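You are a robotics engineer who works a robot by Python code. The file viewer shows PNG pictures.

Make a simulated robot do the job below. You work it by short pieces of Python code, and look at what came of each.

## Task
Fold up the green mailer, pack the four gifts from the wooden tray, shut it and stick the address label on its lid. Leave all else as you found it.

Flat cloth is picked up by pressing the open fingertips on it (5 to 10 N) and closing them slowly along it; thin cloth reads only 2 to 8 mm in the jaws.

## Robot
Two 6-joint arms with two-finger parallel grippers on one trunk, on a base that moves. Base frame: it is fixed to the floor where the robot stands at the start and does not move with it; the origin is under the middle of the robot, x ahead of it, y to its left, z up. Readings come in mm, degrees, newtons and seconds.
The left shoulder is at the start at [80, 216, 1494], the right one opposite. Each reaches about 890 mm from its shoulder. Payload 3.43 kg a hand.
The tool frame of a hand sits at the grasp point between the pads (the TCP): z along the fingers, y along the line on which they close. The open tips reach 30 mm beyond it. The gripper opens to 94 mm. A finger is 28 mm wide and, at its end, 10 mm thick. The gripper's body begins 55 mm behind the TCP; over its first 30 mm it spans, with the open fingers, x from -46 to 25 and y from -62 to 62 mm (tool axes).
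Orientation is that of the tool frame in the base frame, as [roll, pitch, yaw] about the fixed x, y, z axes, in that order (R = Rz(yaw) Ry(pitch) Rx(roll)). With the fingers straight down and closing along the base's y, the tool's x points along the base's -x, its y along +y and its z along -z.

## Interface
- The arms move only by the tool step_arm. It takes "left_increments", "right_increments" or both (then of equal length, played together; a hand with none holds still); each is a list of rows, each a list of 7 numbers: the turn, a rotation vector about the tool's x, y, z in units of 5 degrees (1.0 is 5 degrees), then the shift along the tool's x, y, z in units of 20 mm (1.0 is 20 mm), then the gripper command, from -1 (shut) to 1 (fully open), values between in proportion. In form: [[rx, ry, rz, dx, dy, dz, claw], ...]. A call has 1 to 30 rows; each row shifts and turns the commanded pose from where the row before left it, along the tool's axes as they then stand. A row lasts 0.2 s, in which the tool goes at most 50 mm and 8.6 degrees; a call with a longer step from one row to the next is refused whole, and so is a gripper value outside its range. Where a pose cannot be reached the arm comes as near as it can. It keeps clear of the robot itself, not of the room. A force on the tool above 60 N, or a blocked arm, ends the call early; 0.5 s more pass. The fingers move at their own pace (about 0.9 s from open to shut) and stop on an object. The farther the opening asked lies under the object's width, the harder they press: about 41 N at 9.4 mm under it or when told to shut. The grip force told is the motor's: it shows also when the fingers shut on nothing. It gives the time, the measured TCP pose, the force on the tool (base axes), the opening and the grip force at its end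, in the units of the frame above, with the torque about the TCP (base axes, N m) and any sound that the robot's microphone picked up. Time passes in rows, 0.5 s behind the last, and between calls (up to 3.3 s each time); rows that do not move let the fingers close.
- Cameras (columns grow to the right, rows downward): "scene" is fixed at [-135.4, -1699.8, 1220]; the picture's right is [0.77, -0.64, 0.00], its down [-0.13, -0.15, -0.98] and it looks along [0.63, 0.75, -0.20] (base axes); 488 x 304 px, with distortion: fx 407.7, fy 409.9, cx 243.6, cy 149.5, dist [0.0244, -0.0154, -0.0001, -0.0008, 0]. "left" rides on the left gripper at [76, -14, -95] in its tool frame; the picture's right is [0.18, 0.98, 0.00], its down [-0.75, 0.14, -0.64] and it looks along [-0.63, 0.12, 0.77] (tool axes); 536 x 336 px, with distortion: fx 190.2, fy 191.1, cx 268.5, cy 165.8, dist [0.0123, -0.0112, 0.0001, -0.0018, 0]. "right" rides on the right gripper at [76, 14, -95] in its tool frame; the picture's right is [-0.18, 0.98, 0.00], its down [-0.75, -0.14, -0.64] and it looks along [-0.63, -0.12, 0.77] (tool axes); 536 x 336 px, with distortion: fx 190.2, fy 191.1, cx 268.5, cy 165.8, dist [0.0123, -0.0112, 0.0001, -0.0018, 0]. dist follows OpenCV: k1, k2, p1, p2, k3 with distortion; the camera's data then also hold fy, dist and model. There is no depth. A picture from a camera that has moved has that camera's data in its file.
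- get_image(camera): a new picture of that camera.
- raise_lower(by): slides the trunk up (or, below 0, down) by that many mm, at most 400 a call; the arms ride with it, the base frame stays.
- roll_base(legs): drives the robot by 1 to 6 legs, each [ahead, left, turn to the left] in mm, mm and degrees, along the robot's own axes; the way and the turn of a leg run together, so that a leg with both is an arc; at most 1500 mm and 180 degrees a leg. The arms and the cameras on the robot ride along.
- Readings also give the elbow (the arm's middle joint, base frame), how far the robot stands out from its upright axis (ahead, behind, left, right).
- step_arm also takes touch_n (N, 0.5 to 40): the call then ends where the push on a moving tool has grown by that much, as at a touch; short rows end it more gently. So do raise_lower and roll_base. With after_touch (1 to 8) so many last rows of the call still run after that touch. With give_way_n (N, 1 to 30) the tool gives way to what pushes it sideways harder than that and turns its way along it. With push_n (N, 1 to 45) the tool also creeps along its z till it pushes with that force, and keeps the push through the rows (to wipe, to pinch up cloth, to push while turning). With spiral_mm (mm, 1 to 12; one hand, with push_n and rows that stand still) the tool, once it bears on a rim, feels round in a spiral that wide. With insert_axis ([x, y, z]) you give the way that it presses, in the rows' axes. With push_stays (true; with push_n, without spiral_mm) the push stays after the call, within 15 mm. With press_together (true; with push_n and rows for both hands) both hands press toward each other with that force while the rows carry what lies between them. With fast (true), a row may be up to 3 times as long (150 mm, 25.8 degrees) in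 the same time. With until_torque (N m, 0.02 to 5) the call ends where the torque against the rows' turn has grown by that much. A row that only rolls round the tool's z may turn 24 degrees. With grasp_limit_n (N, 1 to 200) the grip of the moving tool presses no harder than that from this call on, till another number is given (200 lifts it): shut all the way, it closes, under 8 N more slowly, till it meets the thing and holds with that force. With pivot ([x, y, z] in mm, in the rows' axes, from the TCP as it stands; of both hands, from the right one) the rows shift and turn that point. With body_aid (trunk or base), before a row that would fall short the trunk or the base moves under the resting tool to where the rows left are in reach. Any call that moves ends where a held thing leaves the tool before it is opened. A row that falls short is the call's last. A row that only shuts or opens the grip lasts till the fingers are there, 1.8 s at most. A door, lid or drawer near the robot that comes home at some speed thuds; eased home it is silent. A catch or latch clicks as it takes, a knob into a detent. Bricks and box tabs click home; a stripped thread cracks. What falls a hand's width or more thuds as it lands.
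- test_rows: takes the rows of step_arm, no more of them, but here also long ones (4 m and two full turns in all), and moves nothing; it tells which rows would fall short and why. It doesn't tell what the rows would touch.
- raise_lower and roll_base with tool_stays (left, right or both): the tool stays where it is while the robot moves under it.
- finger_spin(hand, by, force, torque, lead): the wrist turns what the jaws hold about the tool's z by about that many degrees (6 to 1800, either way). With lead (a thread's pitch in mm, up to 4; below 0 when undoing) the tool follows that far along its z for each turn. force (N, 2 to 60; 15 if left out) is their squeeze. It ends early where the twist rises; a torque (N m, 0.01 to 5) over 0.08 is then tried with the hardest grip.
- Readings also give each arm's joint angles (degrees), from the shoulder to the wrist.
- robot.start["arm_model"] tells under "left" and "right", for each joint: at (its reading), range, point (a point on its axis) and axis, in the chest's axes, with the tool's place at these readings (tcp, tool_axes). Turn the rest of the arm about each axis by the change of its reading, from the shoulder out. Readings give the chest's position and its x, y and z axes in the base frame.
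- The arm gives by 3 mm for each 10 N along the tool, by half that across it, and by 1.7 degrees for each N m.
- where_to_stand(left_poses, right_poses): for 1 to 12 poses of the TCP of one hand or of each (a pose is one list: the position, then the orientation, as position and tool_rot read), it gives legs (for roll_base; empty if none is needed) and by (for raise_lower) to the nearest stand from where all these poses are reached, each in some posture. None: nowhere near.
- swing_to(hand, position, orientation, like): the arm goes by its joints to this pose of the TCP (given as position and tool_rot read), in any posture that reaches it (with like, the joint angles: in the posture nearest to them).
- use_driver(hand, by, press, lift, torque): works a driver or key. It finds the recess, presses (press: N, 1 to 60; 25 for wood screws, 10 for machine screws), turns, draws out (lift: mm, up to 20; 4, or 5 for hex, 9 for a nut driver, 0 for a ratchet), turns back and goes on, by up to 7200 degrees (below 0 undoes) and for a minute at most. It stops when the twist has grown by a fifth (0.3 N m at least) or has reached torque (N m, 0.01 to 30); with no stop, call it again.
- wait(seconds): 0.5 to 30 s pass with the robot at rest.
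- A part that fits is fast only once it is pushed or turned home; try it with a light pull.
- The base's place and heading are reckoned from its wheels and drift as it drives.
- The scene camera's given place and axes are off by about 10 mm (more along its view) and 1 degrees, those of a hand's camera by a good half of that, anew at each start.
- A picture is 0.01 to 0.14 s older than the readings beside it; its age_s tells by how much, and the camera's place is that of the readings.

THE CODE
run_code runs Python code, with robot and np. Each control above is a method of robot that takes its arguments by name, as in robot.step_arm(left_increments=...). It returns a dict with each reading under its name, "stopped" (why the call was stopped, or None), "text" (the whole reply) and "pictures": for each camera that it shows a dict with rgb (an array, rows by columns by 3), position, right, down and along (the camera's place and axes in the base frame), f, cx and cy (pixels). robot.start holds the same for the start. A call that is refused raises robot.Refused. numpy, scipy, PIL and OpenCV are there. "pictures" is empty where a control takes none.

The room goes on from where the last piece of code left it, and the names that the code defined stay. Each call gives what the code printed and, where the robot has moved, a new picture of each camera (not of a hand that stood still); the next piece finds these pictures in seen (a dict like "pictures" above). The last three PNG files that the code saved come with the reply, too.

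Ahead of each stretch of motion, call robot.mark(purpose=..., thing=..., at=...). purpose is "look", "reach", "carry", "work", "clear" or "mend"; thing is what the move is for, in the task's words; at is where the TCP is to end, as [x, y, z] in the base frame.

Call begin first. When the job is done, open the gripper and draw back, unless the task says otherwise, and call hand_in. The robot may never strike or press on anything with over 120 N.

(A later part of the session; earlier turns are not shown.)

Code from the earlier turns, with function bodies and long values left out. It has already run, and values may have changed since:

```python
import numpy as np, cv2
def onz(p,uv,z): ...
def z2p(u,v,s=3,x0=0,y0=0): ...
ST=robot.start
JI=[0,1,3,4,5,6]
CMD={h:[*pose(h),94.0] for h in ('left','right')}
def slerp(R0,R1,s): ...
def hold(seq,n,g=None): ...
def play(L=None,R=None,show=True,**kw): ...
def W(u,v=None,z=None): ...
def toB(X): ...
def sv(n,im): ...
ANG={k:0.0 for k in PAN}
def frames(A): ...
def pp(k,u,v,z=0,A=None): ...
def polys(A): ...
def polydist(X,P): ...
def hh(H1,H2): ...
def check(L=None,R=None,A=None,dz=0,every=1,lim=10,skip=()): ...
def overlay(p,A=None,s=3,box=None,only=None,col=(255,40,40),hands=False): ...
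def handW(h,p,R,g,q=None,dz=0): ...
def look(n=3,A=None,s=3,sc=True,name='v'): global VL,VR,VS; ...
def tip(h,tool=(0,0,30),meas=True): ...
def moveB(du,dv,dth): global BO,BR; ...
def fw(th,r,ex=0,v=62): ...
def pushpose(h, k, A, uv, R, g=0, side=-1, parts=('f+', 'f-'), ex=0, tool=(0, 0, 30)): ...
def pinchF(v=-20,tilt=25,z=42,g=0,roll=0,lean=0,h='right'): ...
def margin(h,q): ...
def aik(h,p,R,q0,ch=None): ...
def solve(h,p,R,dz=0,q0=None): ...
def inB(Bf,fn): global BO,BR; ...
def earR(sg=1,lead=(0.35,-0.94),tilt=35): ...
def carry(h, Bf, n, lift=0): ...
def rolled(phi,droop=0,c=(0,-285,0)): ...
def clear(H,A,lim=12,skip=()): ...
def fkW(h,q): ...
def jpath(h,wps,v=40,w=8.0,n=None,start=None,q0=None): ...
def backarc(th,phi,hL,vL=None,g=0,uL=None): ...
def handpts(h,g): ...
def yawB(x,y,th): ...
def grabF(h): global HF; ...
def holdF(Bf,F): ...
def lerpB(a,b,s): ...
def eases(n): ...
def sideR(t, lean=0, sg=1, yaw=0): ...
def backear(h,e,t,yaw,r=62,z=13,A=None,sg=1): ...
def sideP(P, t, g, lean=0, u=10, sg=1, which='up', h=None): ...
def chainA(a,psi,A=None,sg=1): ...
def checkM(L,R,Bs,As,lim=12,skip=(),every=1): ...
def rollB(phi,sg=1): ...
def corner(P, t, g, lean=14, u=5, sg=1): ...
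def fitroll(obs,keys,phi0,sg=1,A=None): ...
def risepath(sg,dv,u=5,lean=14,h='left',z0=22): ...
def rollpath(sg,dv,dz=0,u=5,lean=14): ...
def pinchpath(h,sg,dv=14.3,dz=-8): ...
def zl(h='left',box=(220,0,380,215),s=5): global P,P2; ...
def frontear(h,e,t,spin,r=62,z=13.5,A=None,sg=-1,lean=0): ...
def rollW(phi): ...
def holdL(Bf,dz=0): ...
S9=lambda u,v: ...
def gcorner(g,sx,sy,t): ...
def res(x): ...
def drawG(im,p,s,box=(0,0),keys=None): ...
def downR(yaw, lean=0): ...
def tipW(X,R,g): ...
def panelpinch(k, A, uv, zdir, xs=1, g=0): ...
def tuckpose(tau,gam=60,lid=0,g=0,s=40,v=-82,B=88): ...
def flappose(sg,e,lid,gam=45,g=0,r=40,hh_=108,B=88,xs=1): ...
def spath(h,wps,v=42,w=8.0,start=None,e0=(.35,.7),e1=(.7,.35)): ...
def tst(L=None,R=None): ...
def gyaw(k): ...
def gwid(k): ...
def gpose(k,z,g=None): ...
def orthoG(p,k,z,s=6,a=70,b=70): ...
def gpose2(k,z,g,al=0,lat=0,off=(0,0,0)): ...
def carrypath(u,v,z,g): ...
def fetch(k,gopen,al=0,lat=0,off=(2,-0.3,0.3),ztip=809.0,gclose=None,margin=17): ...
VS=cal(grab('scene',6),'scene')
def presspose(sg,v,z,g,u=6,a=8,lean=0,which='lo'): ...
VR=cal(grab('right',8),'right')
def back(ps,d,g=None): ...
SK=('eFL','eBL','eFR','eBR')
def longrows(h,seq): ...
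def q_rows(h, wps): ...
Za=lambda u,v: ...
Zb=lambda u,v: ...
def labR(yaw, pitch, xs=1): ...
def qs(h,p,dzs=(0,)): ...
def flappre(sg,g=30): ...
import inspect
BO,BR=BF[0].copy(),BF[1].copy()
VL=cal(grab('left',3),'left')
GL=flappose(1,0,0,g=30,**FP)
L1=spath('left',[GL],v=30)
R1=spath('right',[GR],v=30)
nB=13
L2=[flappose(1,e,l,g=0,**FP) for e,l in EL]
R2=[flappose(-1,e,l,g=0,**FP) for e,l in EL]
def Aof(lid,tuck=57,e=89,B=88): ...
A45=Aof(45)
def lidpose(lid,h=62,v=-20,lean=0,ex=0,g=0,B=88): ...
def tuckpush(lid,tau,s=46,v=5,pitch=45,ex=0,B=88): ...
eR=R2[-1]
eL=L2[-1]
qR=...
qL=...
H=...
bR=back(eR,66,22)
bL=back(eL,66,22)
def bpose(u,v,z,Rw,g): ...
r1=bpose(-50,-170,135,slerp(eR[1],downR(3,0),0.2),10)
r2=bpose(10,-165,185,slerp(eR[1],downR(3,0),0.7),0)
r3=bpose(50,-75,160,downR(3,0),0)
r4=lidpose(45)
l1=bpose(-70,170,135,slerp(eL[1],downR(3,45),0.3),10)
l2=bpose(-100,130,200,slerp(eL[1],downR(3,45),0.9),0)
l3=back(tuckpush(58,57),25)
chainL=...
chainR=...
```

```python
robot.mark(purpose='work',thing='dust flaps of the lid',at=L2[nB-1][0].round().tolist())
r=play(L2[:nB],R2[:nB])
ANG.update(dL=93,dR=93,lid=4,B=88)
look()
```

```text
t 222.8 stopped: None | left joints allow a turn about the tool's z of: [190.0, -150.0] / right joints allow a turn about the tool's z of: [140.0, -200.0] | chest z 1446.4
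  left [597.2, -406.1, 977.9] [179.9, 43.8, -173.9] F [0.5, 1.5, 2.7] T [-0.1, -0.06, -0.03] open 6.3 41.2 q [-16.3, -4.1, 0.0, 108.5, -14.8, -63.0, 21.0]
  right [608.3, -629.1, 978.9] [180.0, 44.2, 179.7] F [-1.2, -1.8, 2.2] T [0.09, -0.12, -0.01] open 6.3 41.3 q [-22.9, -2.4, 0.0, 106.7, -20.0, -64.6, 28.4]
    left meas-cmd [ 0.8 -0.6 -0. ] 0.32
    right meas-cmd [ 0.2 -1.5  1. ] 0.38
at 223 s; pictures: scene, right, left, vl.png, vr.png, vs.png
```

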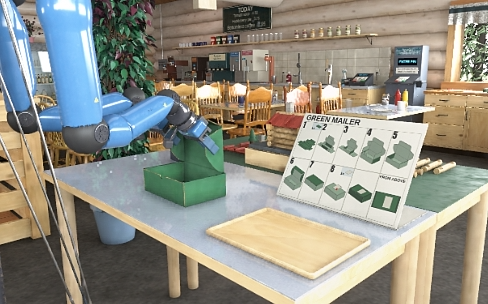

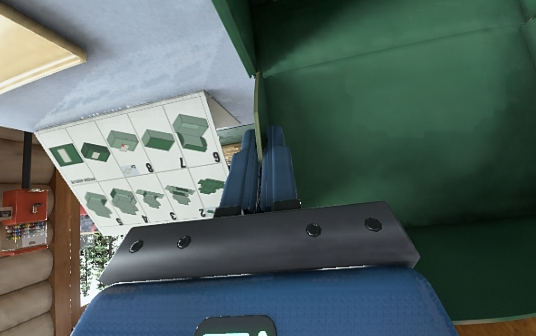

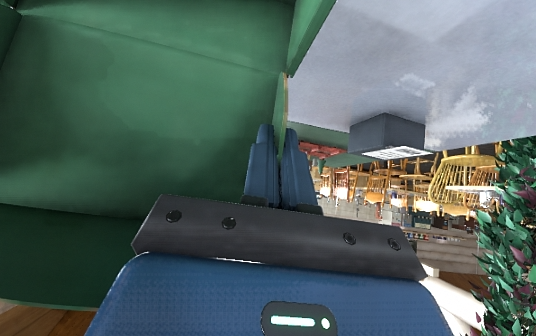

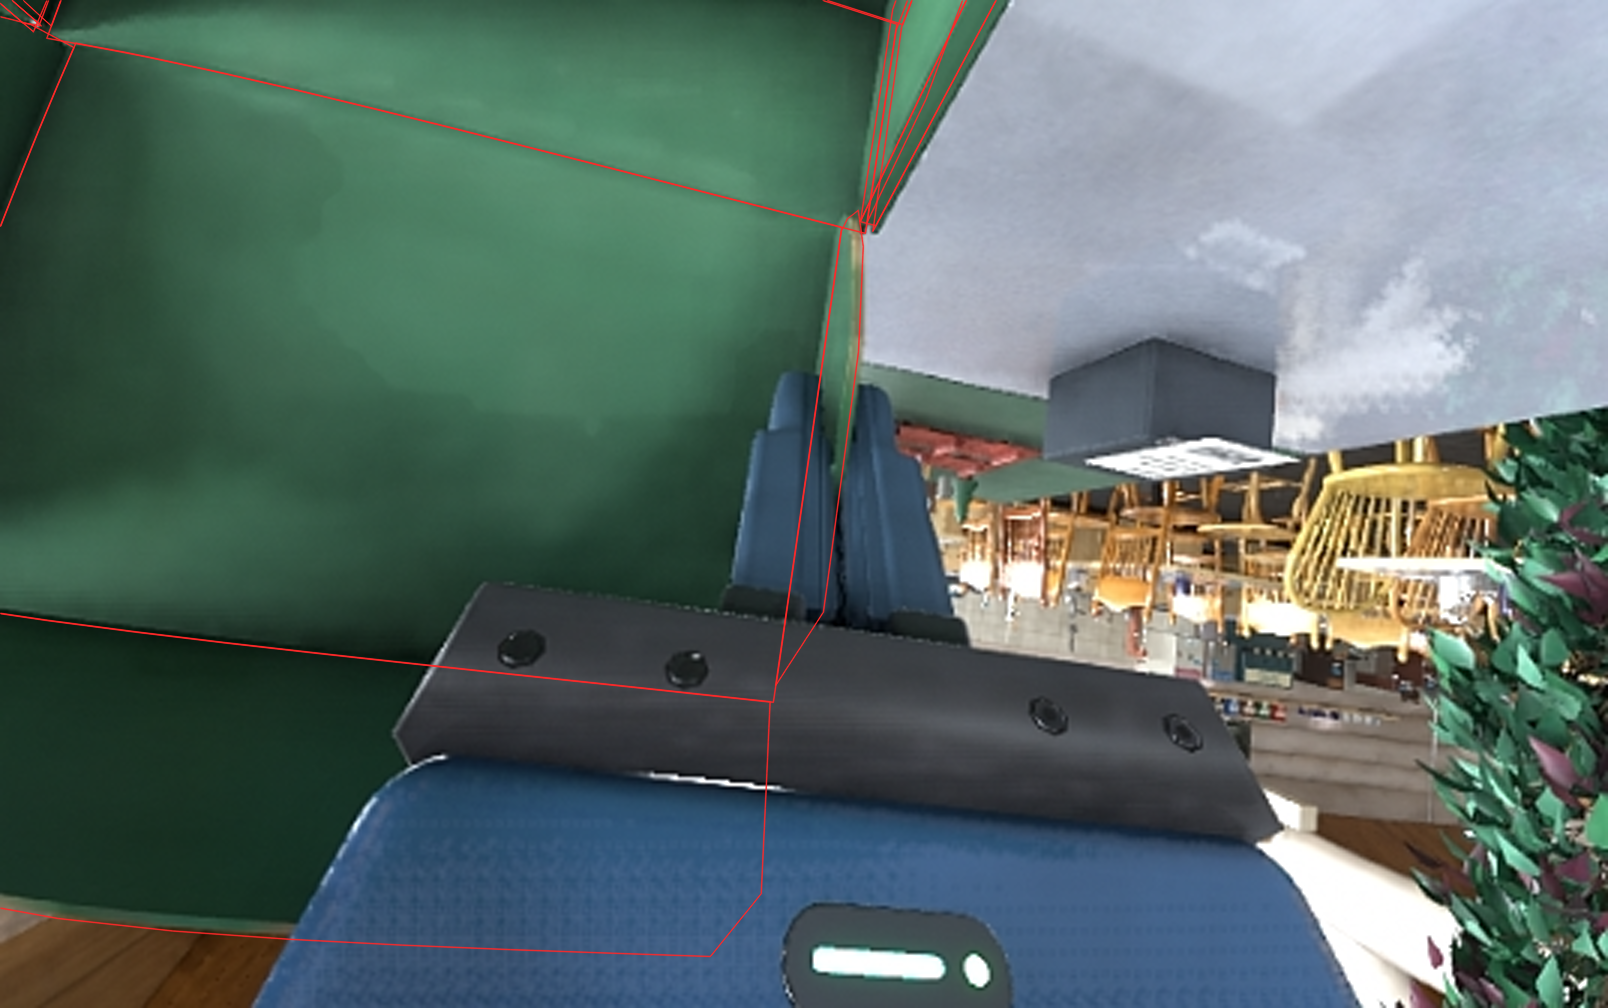

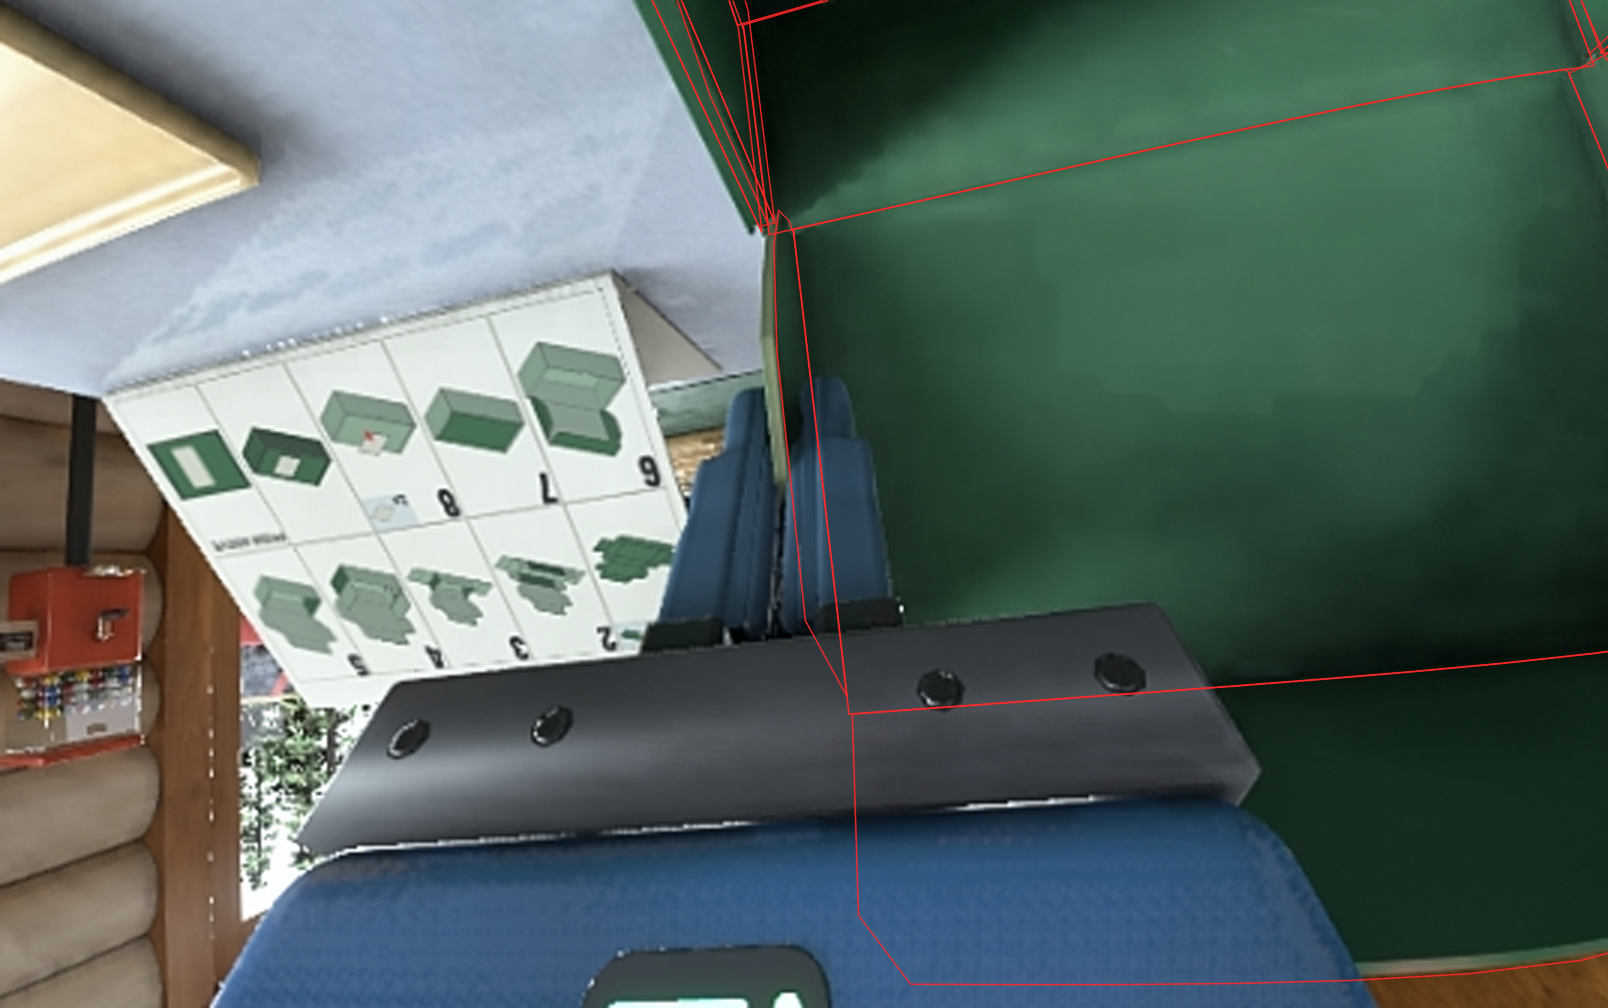

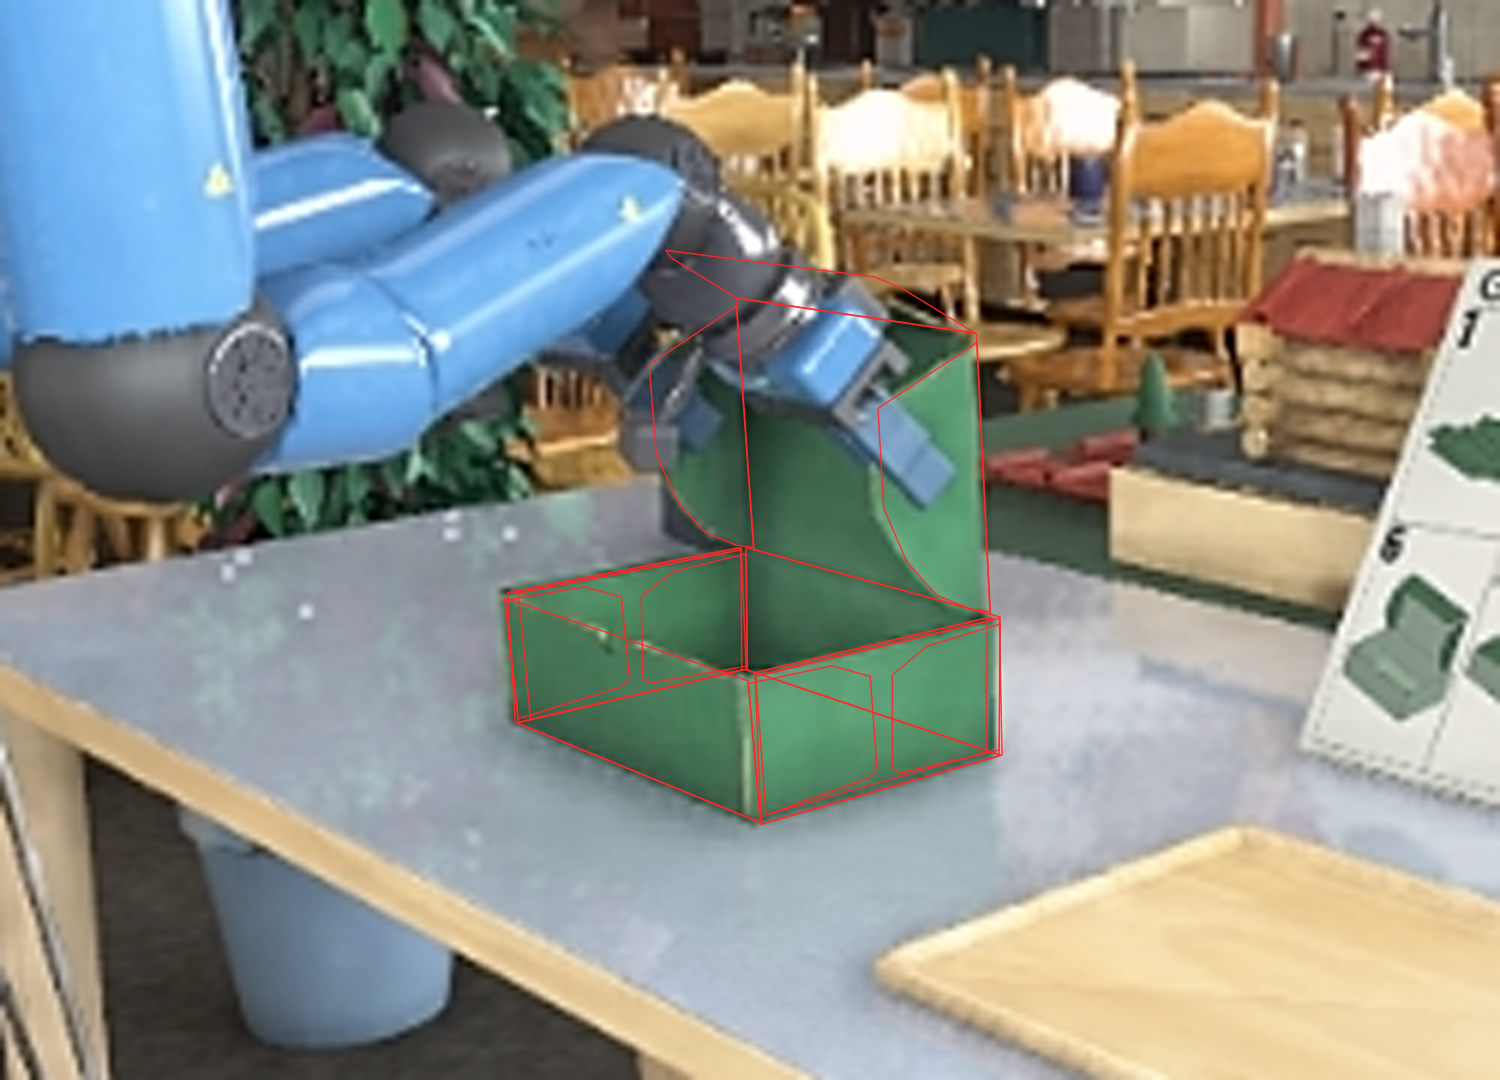

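```python
robot.mark(purpose='work',thing='lid of the mailer',at=L2[-1][0].round().tolist())
r=play(L2[nB:],R2[nB:])
ANG.update(lid=45)
look()
```

```text
t 224.9 stopped: None | left joints allow a turn about the tool's z of: [300.0, -40.0] / right joints allow a turn about the tool's z of: [50.0, -290.0] | chest z 1446.4
  left [547.0, -408.1, 915.8] [-154.0, 84.5, -149.0] F [0.7, 3.6, 3.8] T [-0.12, -0.53, -0.02] open 6.3 41.4 q [-24.4, -15.2, 0.0, 83.1, -120.3, -30.7, 128.9]
  right [557.5, -631.6, 916.6] [155.6, 84.9, 156.0] F [0.8, -3.8, 1.1] T [0.01, 0.17, -0.18] open 6.3 41.3 q [-33.8, -12.4, 0.0, 80.9, -110.2, -39.1, 121.0]
    left meas-cmd [ 1.2  0.1 -1. ] 0.38
    right meas-cmd [ 0.1 -1.3 -0.2] 0.64
at 225 s; pictures: scene, right, left, vl.png, vr.png, vs.png
```

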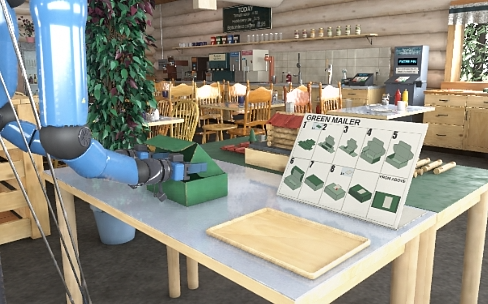

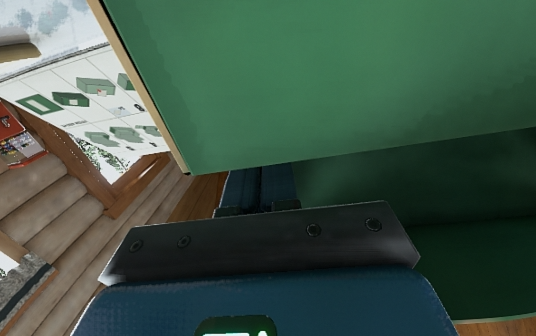

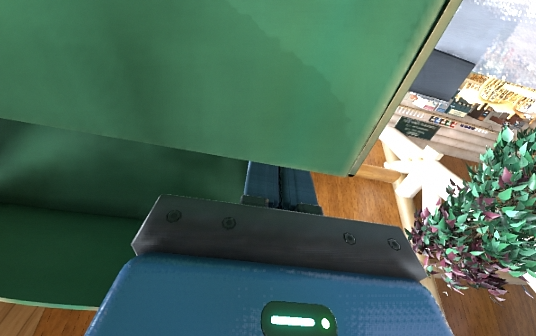

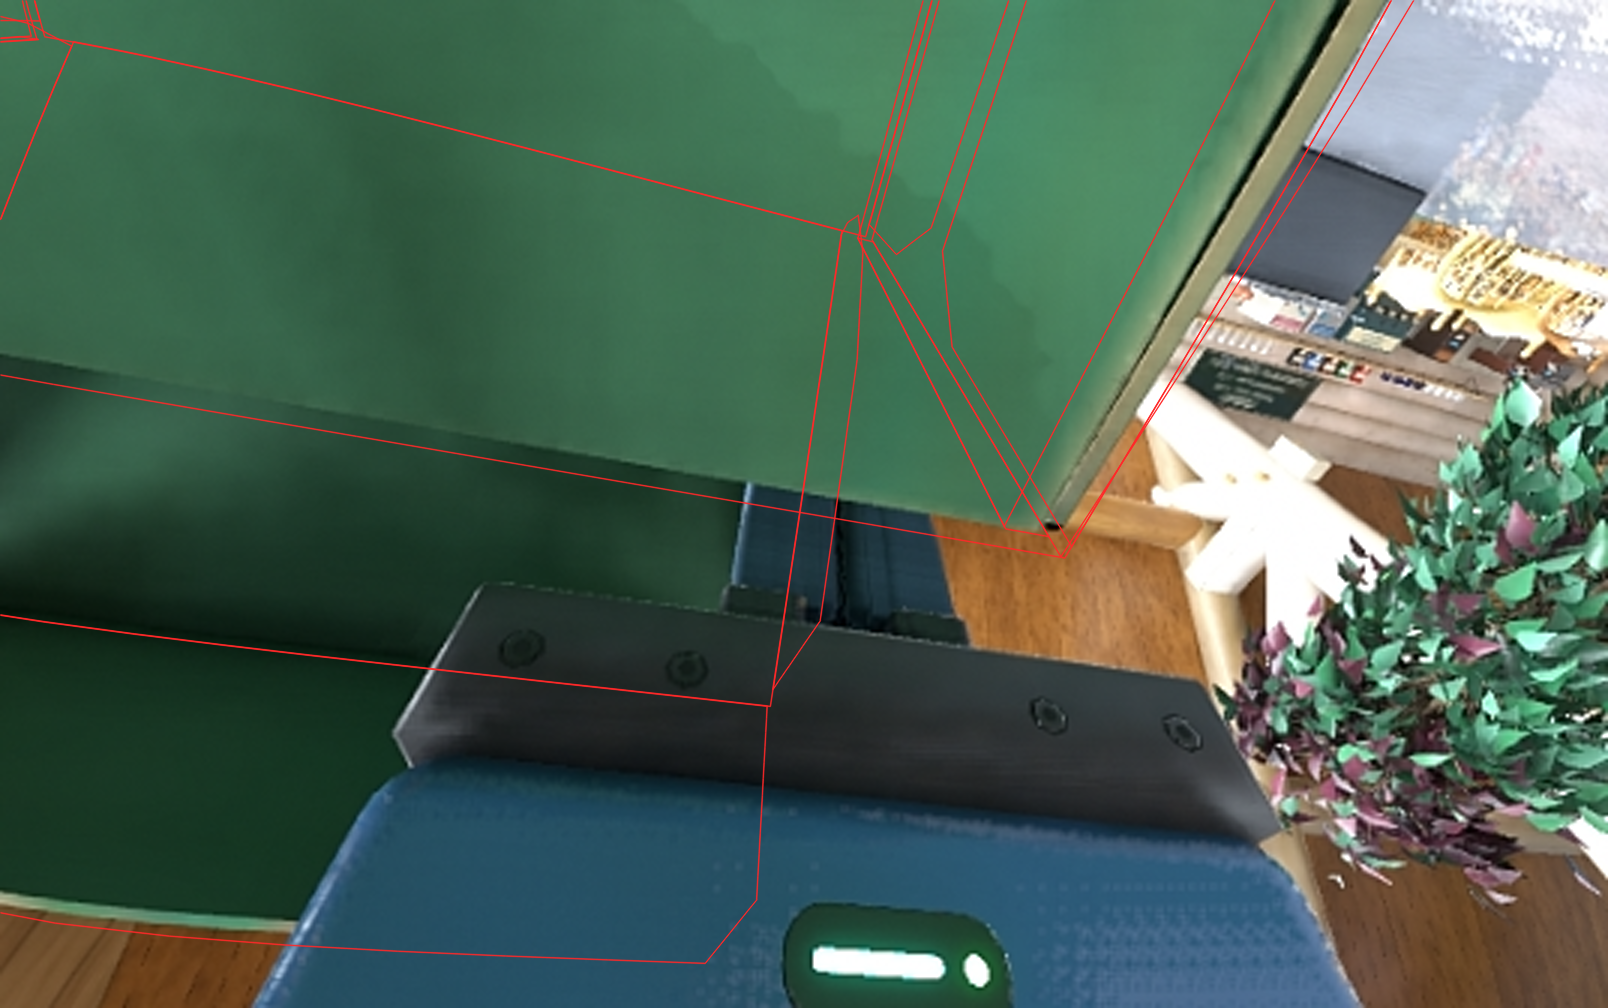

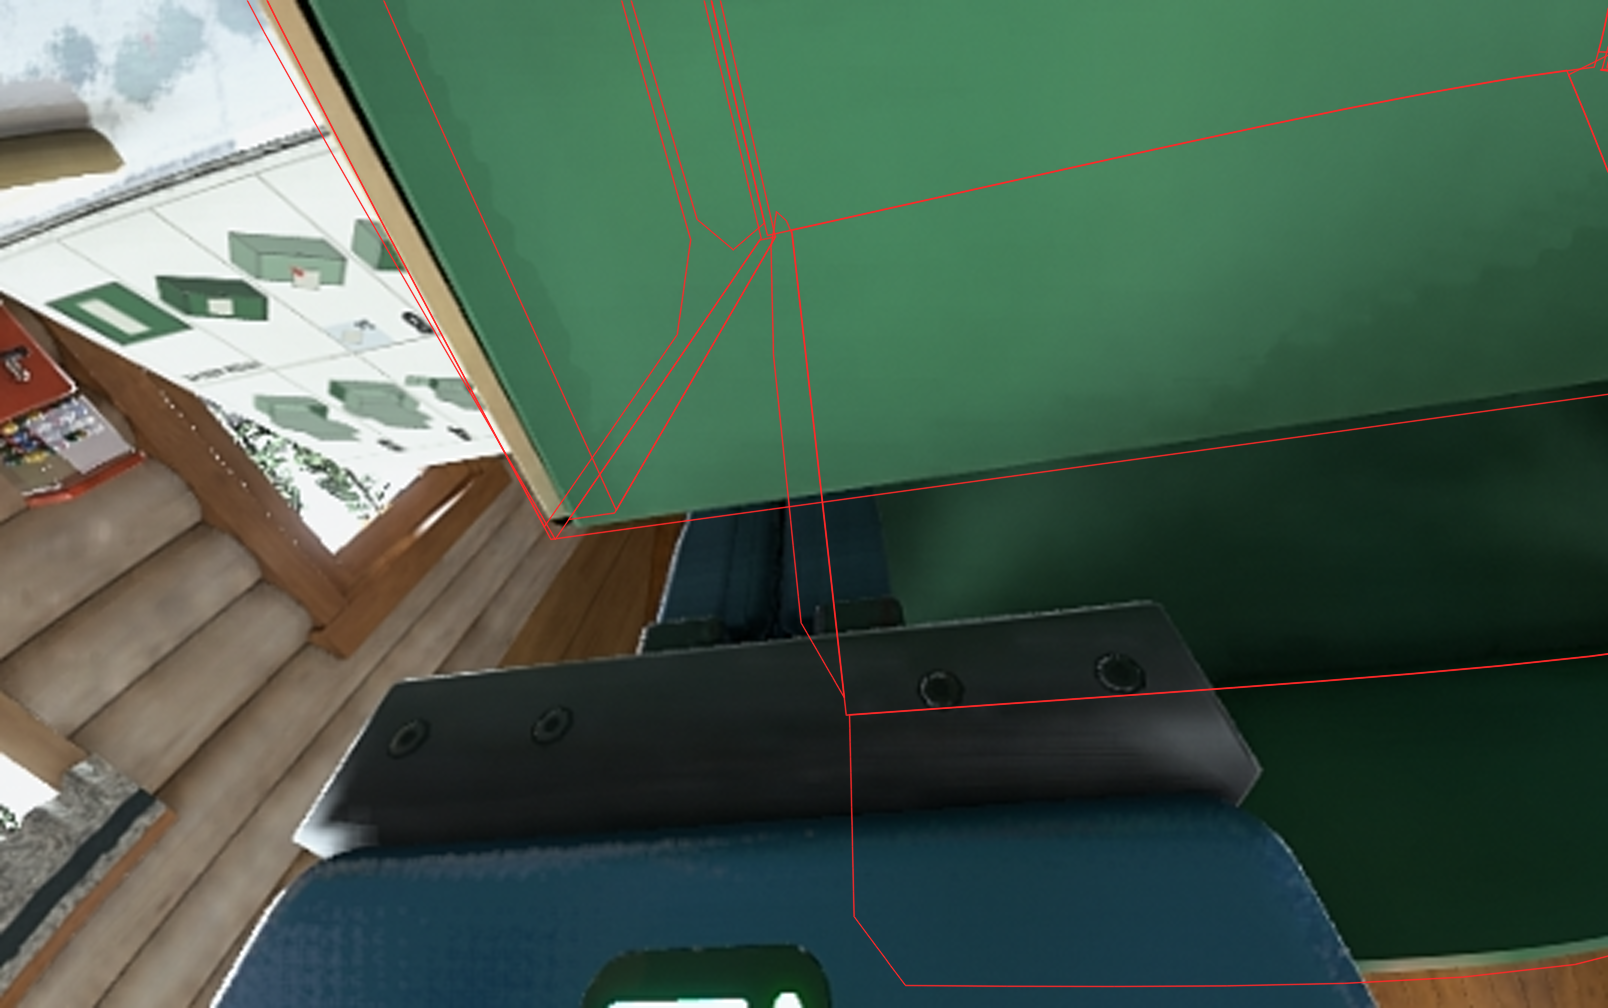

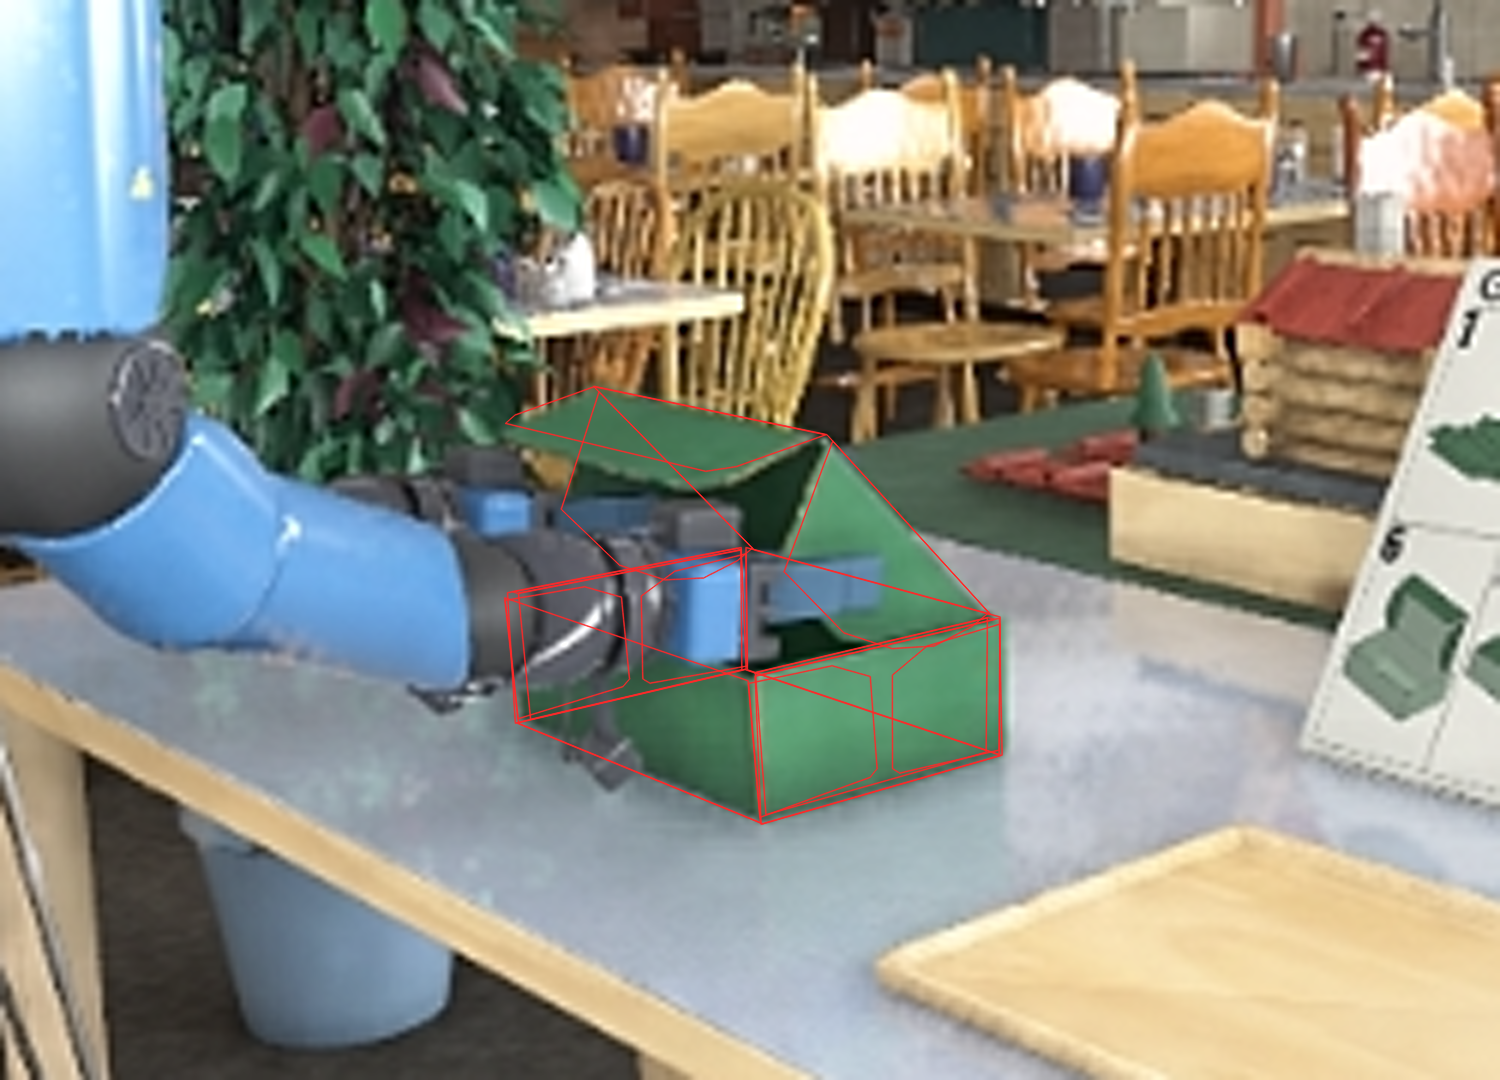

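```python
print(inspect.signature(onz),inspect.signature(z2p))
print(toB(onz(VL,np.array([1058,526])/3-1/3,801.1+79.0)).round(1),toB(onz(VR,np.array([556,519])/3-1/3,801.1+79.0)).round(1))
print('F top',toB(onz(VL,np.array([0,355])/3-1/3,801.1+76.5)).round(1),toB(onz(VL,np.array([1020,524])/3-1/3,801.1+76.5)).round(1),toB(onz(VR,np.array([1607,381])/3-1/3,801.1+76.5)).round(1),toB(onz(VR,np.array([590,525])/3-1/3,801.1+76.5)).round(1))
A_={**ANG,'tuck':64,'B':90,'lid':43}
im=inB((W(2.5,-1,0),BR),lambda:overlay(VS,A_,12,(135,125,235,215))); sv('vs',im)
```

```text
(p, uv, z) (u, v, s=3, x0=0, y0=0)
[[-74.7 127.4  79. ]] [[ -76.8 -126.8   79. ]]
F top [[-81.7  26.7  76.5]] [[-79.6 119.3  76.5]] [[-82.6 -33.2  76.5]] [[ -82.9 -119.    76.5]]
at 225 s; pictures: vs.png
```

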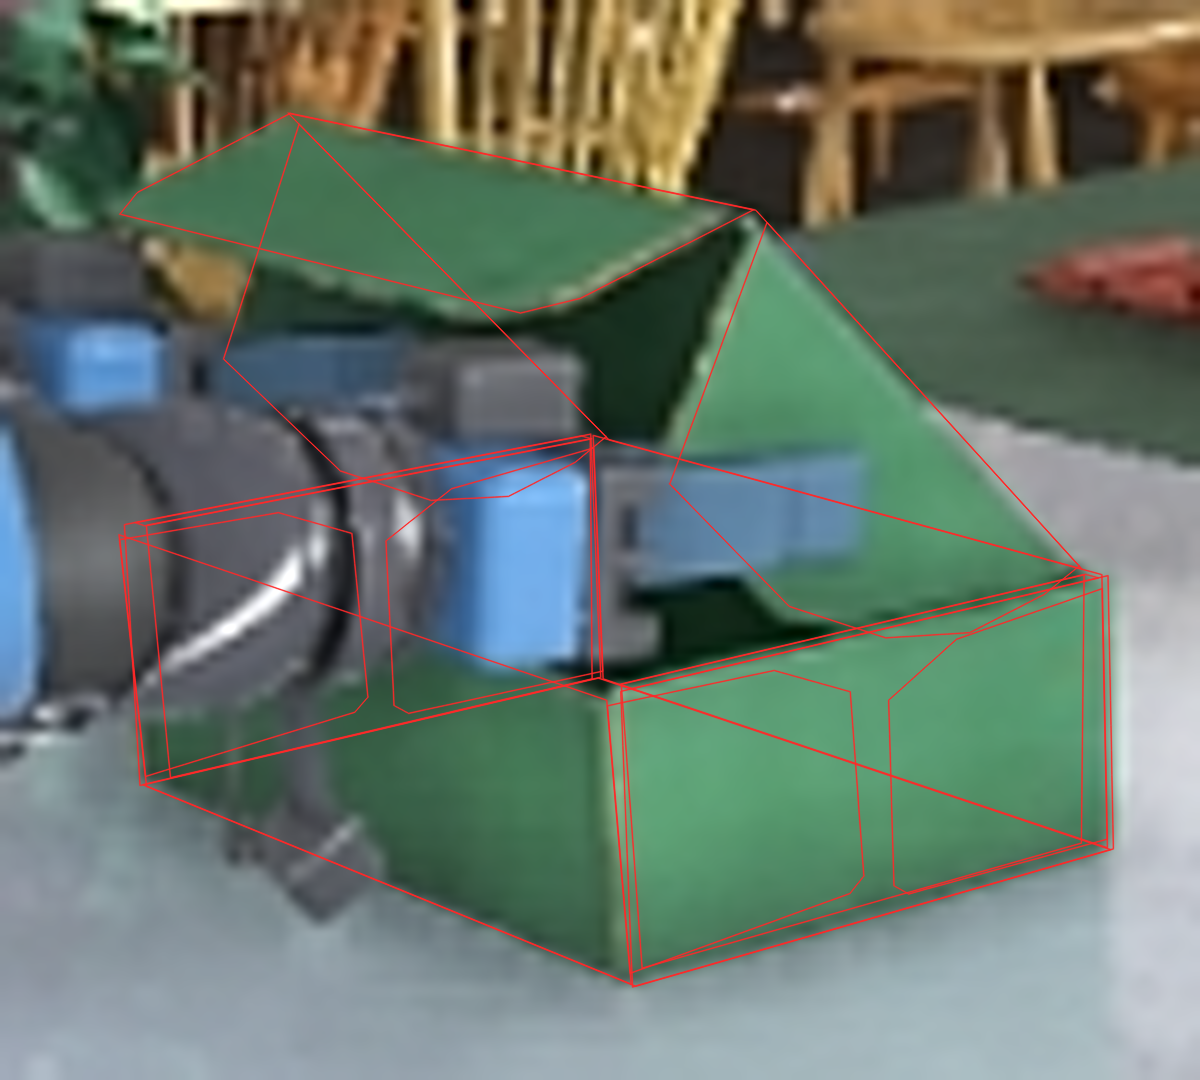

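```python
moveB(4,-0.3,-0.5)
BB=91
def Ael(el,tau=63,e=90): return {**ANG,'B':BB,'lid':180-BB-el,'dL':e,'dR':e,'tuck':tau}
ANG.update(Ael(46.5,63,92))
YW=2.5
def lidpose(el,h=62,v=-20,lean=0,ex=0,g=0): return pushpose('right','lid',Ael(el),(159.5+h,v),downR(YW,lean),g,side=-1,ex=ex)
def tuckpush(el,tau,s=46,v=5,pitch=45,ex=0): return pushpose('left','tuck',Ael(el,tau),(317+s,v),downR(YW,90-pitch),0,side=-1,ex=ex)
eR=tuple(CMD['right']); oR=(eR[0],eR[1],22)
bR=back(eR,68,22); bR=(bR[0]+[0,0,-3],bR[1],22)
Dn=downR(YW,0)
r1=bpose(-62,-160,124,slerp(eR[1],Dn,0.08),16)
r2=bpose(-25,-178,158,slerp(eR[1],Dn,0.45),4)
r3=bpose(40,-125,172,slerp(eR[1],Dn,0.85),0)
r4=lidpose(46.5,ex=-14); r5=lidpose(46.5,ex=1)
R=[oR]+spath('right',[bR,r1,r2,r3,r4,r5],v=40,w=8,start=oR,e1=(.6,.3,.2))
check(None,R,lim=25,skip=SK)
print(len(R),tst(None,R))
```

```text
0  r q[-33, -12, 81, -110, -38, 121] {'f+:lid': 19.0, 'f+:dR': 10.7, 'f-:lid': 22.4, 'f-:dR': 8.7, 'f-:Ro': 19.0, 'f-:Ri': 19.4, 'body:F': 17.6, 'body:dR': 23.8, 'body:tuck': 4.3, 'body:Ro': 15.6, 'body:Ri': 16.8, 'cam:table': 22.9} hh 123.3
1  r q[-35, -14, 82, -109, -40, 120] {'f+:dR': 10.9, 'f-:dR': 8.5, 'f-:Ro': 19.1, 'f-:Ri': 19.3, 'body:F': 21.5, 'body:tuck': 5.8, 'body:Ro': 21.8, 'body:Ri': 24.8, 'cam:table': 22.9} hh 123.0
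2  r q[-40, -17, 85, -106, -44, 119] {'f+:dR': 11.2, 'f-:dR': 8.3, 'f-:Ro': 19.5, 'f-:Ri': 19.7, 'body:tuck': 23.6, 'cam:table': 23.5} hh 122.7
3  r q[-43, -22, 90, -101, -46, 115] {'f+:dR': 6.6, 'f-:dR': 17.5, 'f-:Ro': 23.3, 'f-:Ri': 24.7} hh 132.3
4  r q[-33, -26, 97, -98, -35, 109] {} hh 170.0
5  r q[-27, -27, 105, -74, -28, 83] {} hh 181.5
6  r q[-22, -27, 112, -44, -31, 52] {} hh 188.0
7  r q[-18, -24, 117, -25, -41, 32] {} hh 193.8
8  r q[-15, -19, 120, -15, -54, 21] {} hh 200.0
9  r q[-13, -13, 120, -10, -67, 16] {} hh 203.8
10  r q[-13, -6, 117, -8, -79, 14] {} hh 202.8
11  r q[-13, 2, 112, -6, -89, 14] {} hh 199.5
12  r q[-14, 10, 105, -5, -97, 14] {'f+:lid': 21.8, 'f+:dR': 21.8} hh 196.1
13  r q[-16, 17, 97, -3, -103, 16] {'f+:lid': 24.3, 'f+:dR': 24.3, 'f-:lid': 24.3, 'f-:dR': 24.3} hh 187.3
14  r q[-19, 21, 89, -3, -103, 19] {} hh 166.8
15  r q[-23, 26, 80, -2, -103, 23] {'f+:lid': 22.4, 'f-:lid': 22.4} hh 141.3
16  r q[-24, 30, 73, 0, -101, 24] {'f+:lid': 16.2, 'f-:lid': 16.2} hh 121.6
17  r q[-24, 29, 72, 0, -101, 25] {'f+:lid': 6.6, 'f-:lid': 6.6} hh 117.8
18  l q {'f+:lid': 21.4, 'f+:dL': -1.0, 'f+:Lo': 19.3, 'f+:Li': 19.2, 'f-:lid': 20.8, 'f-:dL': -1.0, 'f-:Lo': 23.0, 'f-:Li': 20.6, 'body:F': 17.6, 'body:tuck': 4.9, 'body:Lo': 16.1, 'body:Li': 17.7, 'cam:table': 23.1} r q[-24, 28, 72, 0, -101, 25] {'f+:lid': -1.0, 'f-:lid': -1.0} hh 115.1
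every row is in reach
19 True
at 225 s; pictures: scene
```

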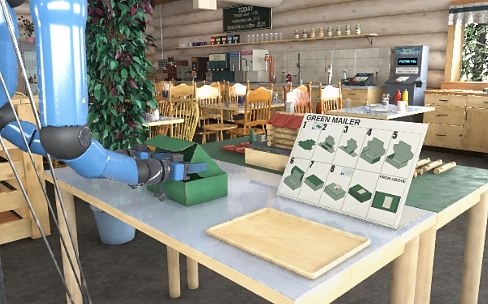

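```python
bR=back(eR,75,22); bR=(bR[0]+[0,0,-3],bR[1],22)
r1=bpose(-69,-158,123,slerp(eR[1],Dn,0.08),16)
R=[oR]+spath('right',[bR,r1,r2,r3,r4,r5],v=38,w=8,start=oR,e1=(.6,.3,.2))
check(None,R[:6],lim=15,skip=SK)
if tst(None,R):
    robot.mark(purpose='reach',thing='lid of the mailer',at=r5[0].round().tolist())
    r=play(None,R)
    print(tip('right'),tip('right',meas=False))
    look()
```

```text
0  r q[-33, -12, 81, -110, -38, 121] {'f+:dR': 10.7, 'f-:dR': 8.7, 'body:tuck': 4.3} hh 123.3
1  r q[-35, -14, 82, -109, -40, 120] {'f+:dR': 10.9, 'f-:dR': 8.5, 'body:tuck': 5.7} hh 123.0
2  r q[-40, -17, 85, -106, -44, 119] {'f+:dR': 11.3, 'f-:dR': 8.2} hh 122.7
3  r q[-47, -21, 89, -102, -50, 117] {} hh 124.9
4  r q[-37, -26, 96, -99, -39, 111] {} hh 160.3
5  l q {'f+:dL': -1.0, 'f-:dL': -1.0, 'body:tuck': 4.9} r q[-30, -28, 104, -80, -30, 90] {} hh 178.5
every row is in reach
t 229.5 stopped: None | right joints allow a turn about the tool's z of: [140.0, -190.0] | chest z 1446.4
  left [546.4, -410.6, 915.8] [-155.1, 84.9, -150.3] F [-2.1, 1.7, 2.4] T [-0.06, -0.26, -0.1] open 6.3 41.5 q [-24.6, -15.1, 0.0, 82.8, -121.1, -30.8, 129.5]
  right [625.0, -537.0, 962.6] [-180.0, 0.1, -178.0] F [3.4, -0.5, 2.4] T [0.02, -0.07, 0.04] open 0.0 31.6 q [-24.3, 28.0, 0.0, 73.0, -0.1, -100.8, 25.4]
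    right meas-cmd [ 0.8 -0.9  1. ] 0.51
[ 45.17 -20.9  131.5 ] [ 44.39 -20.   130.52]
at 230 s; pictures: scene, right, vl.png, vr.png, vs.png
```

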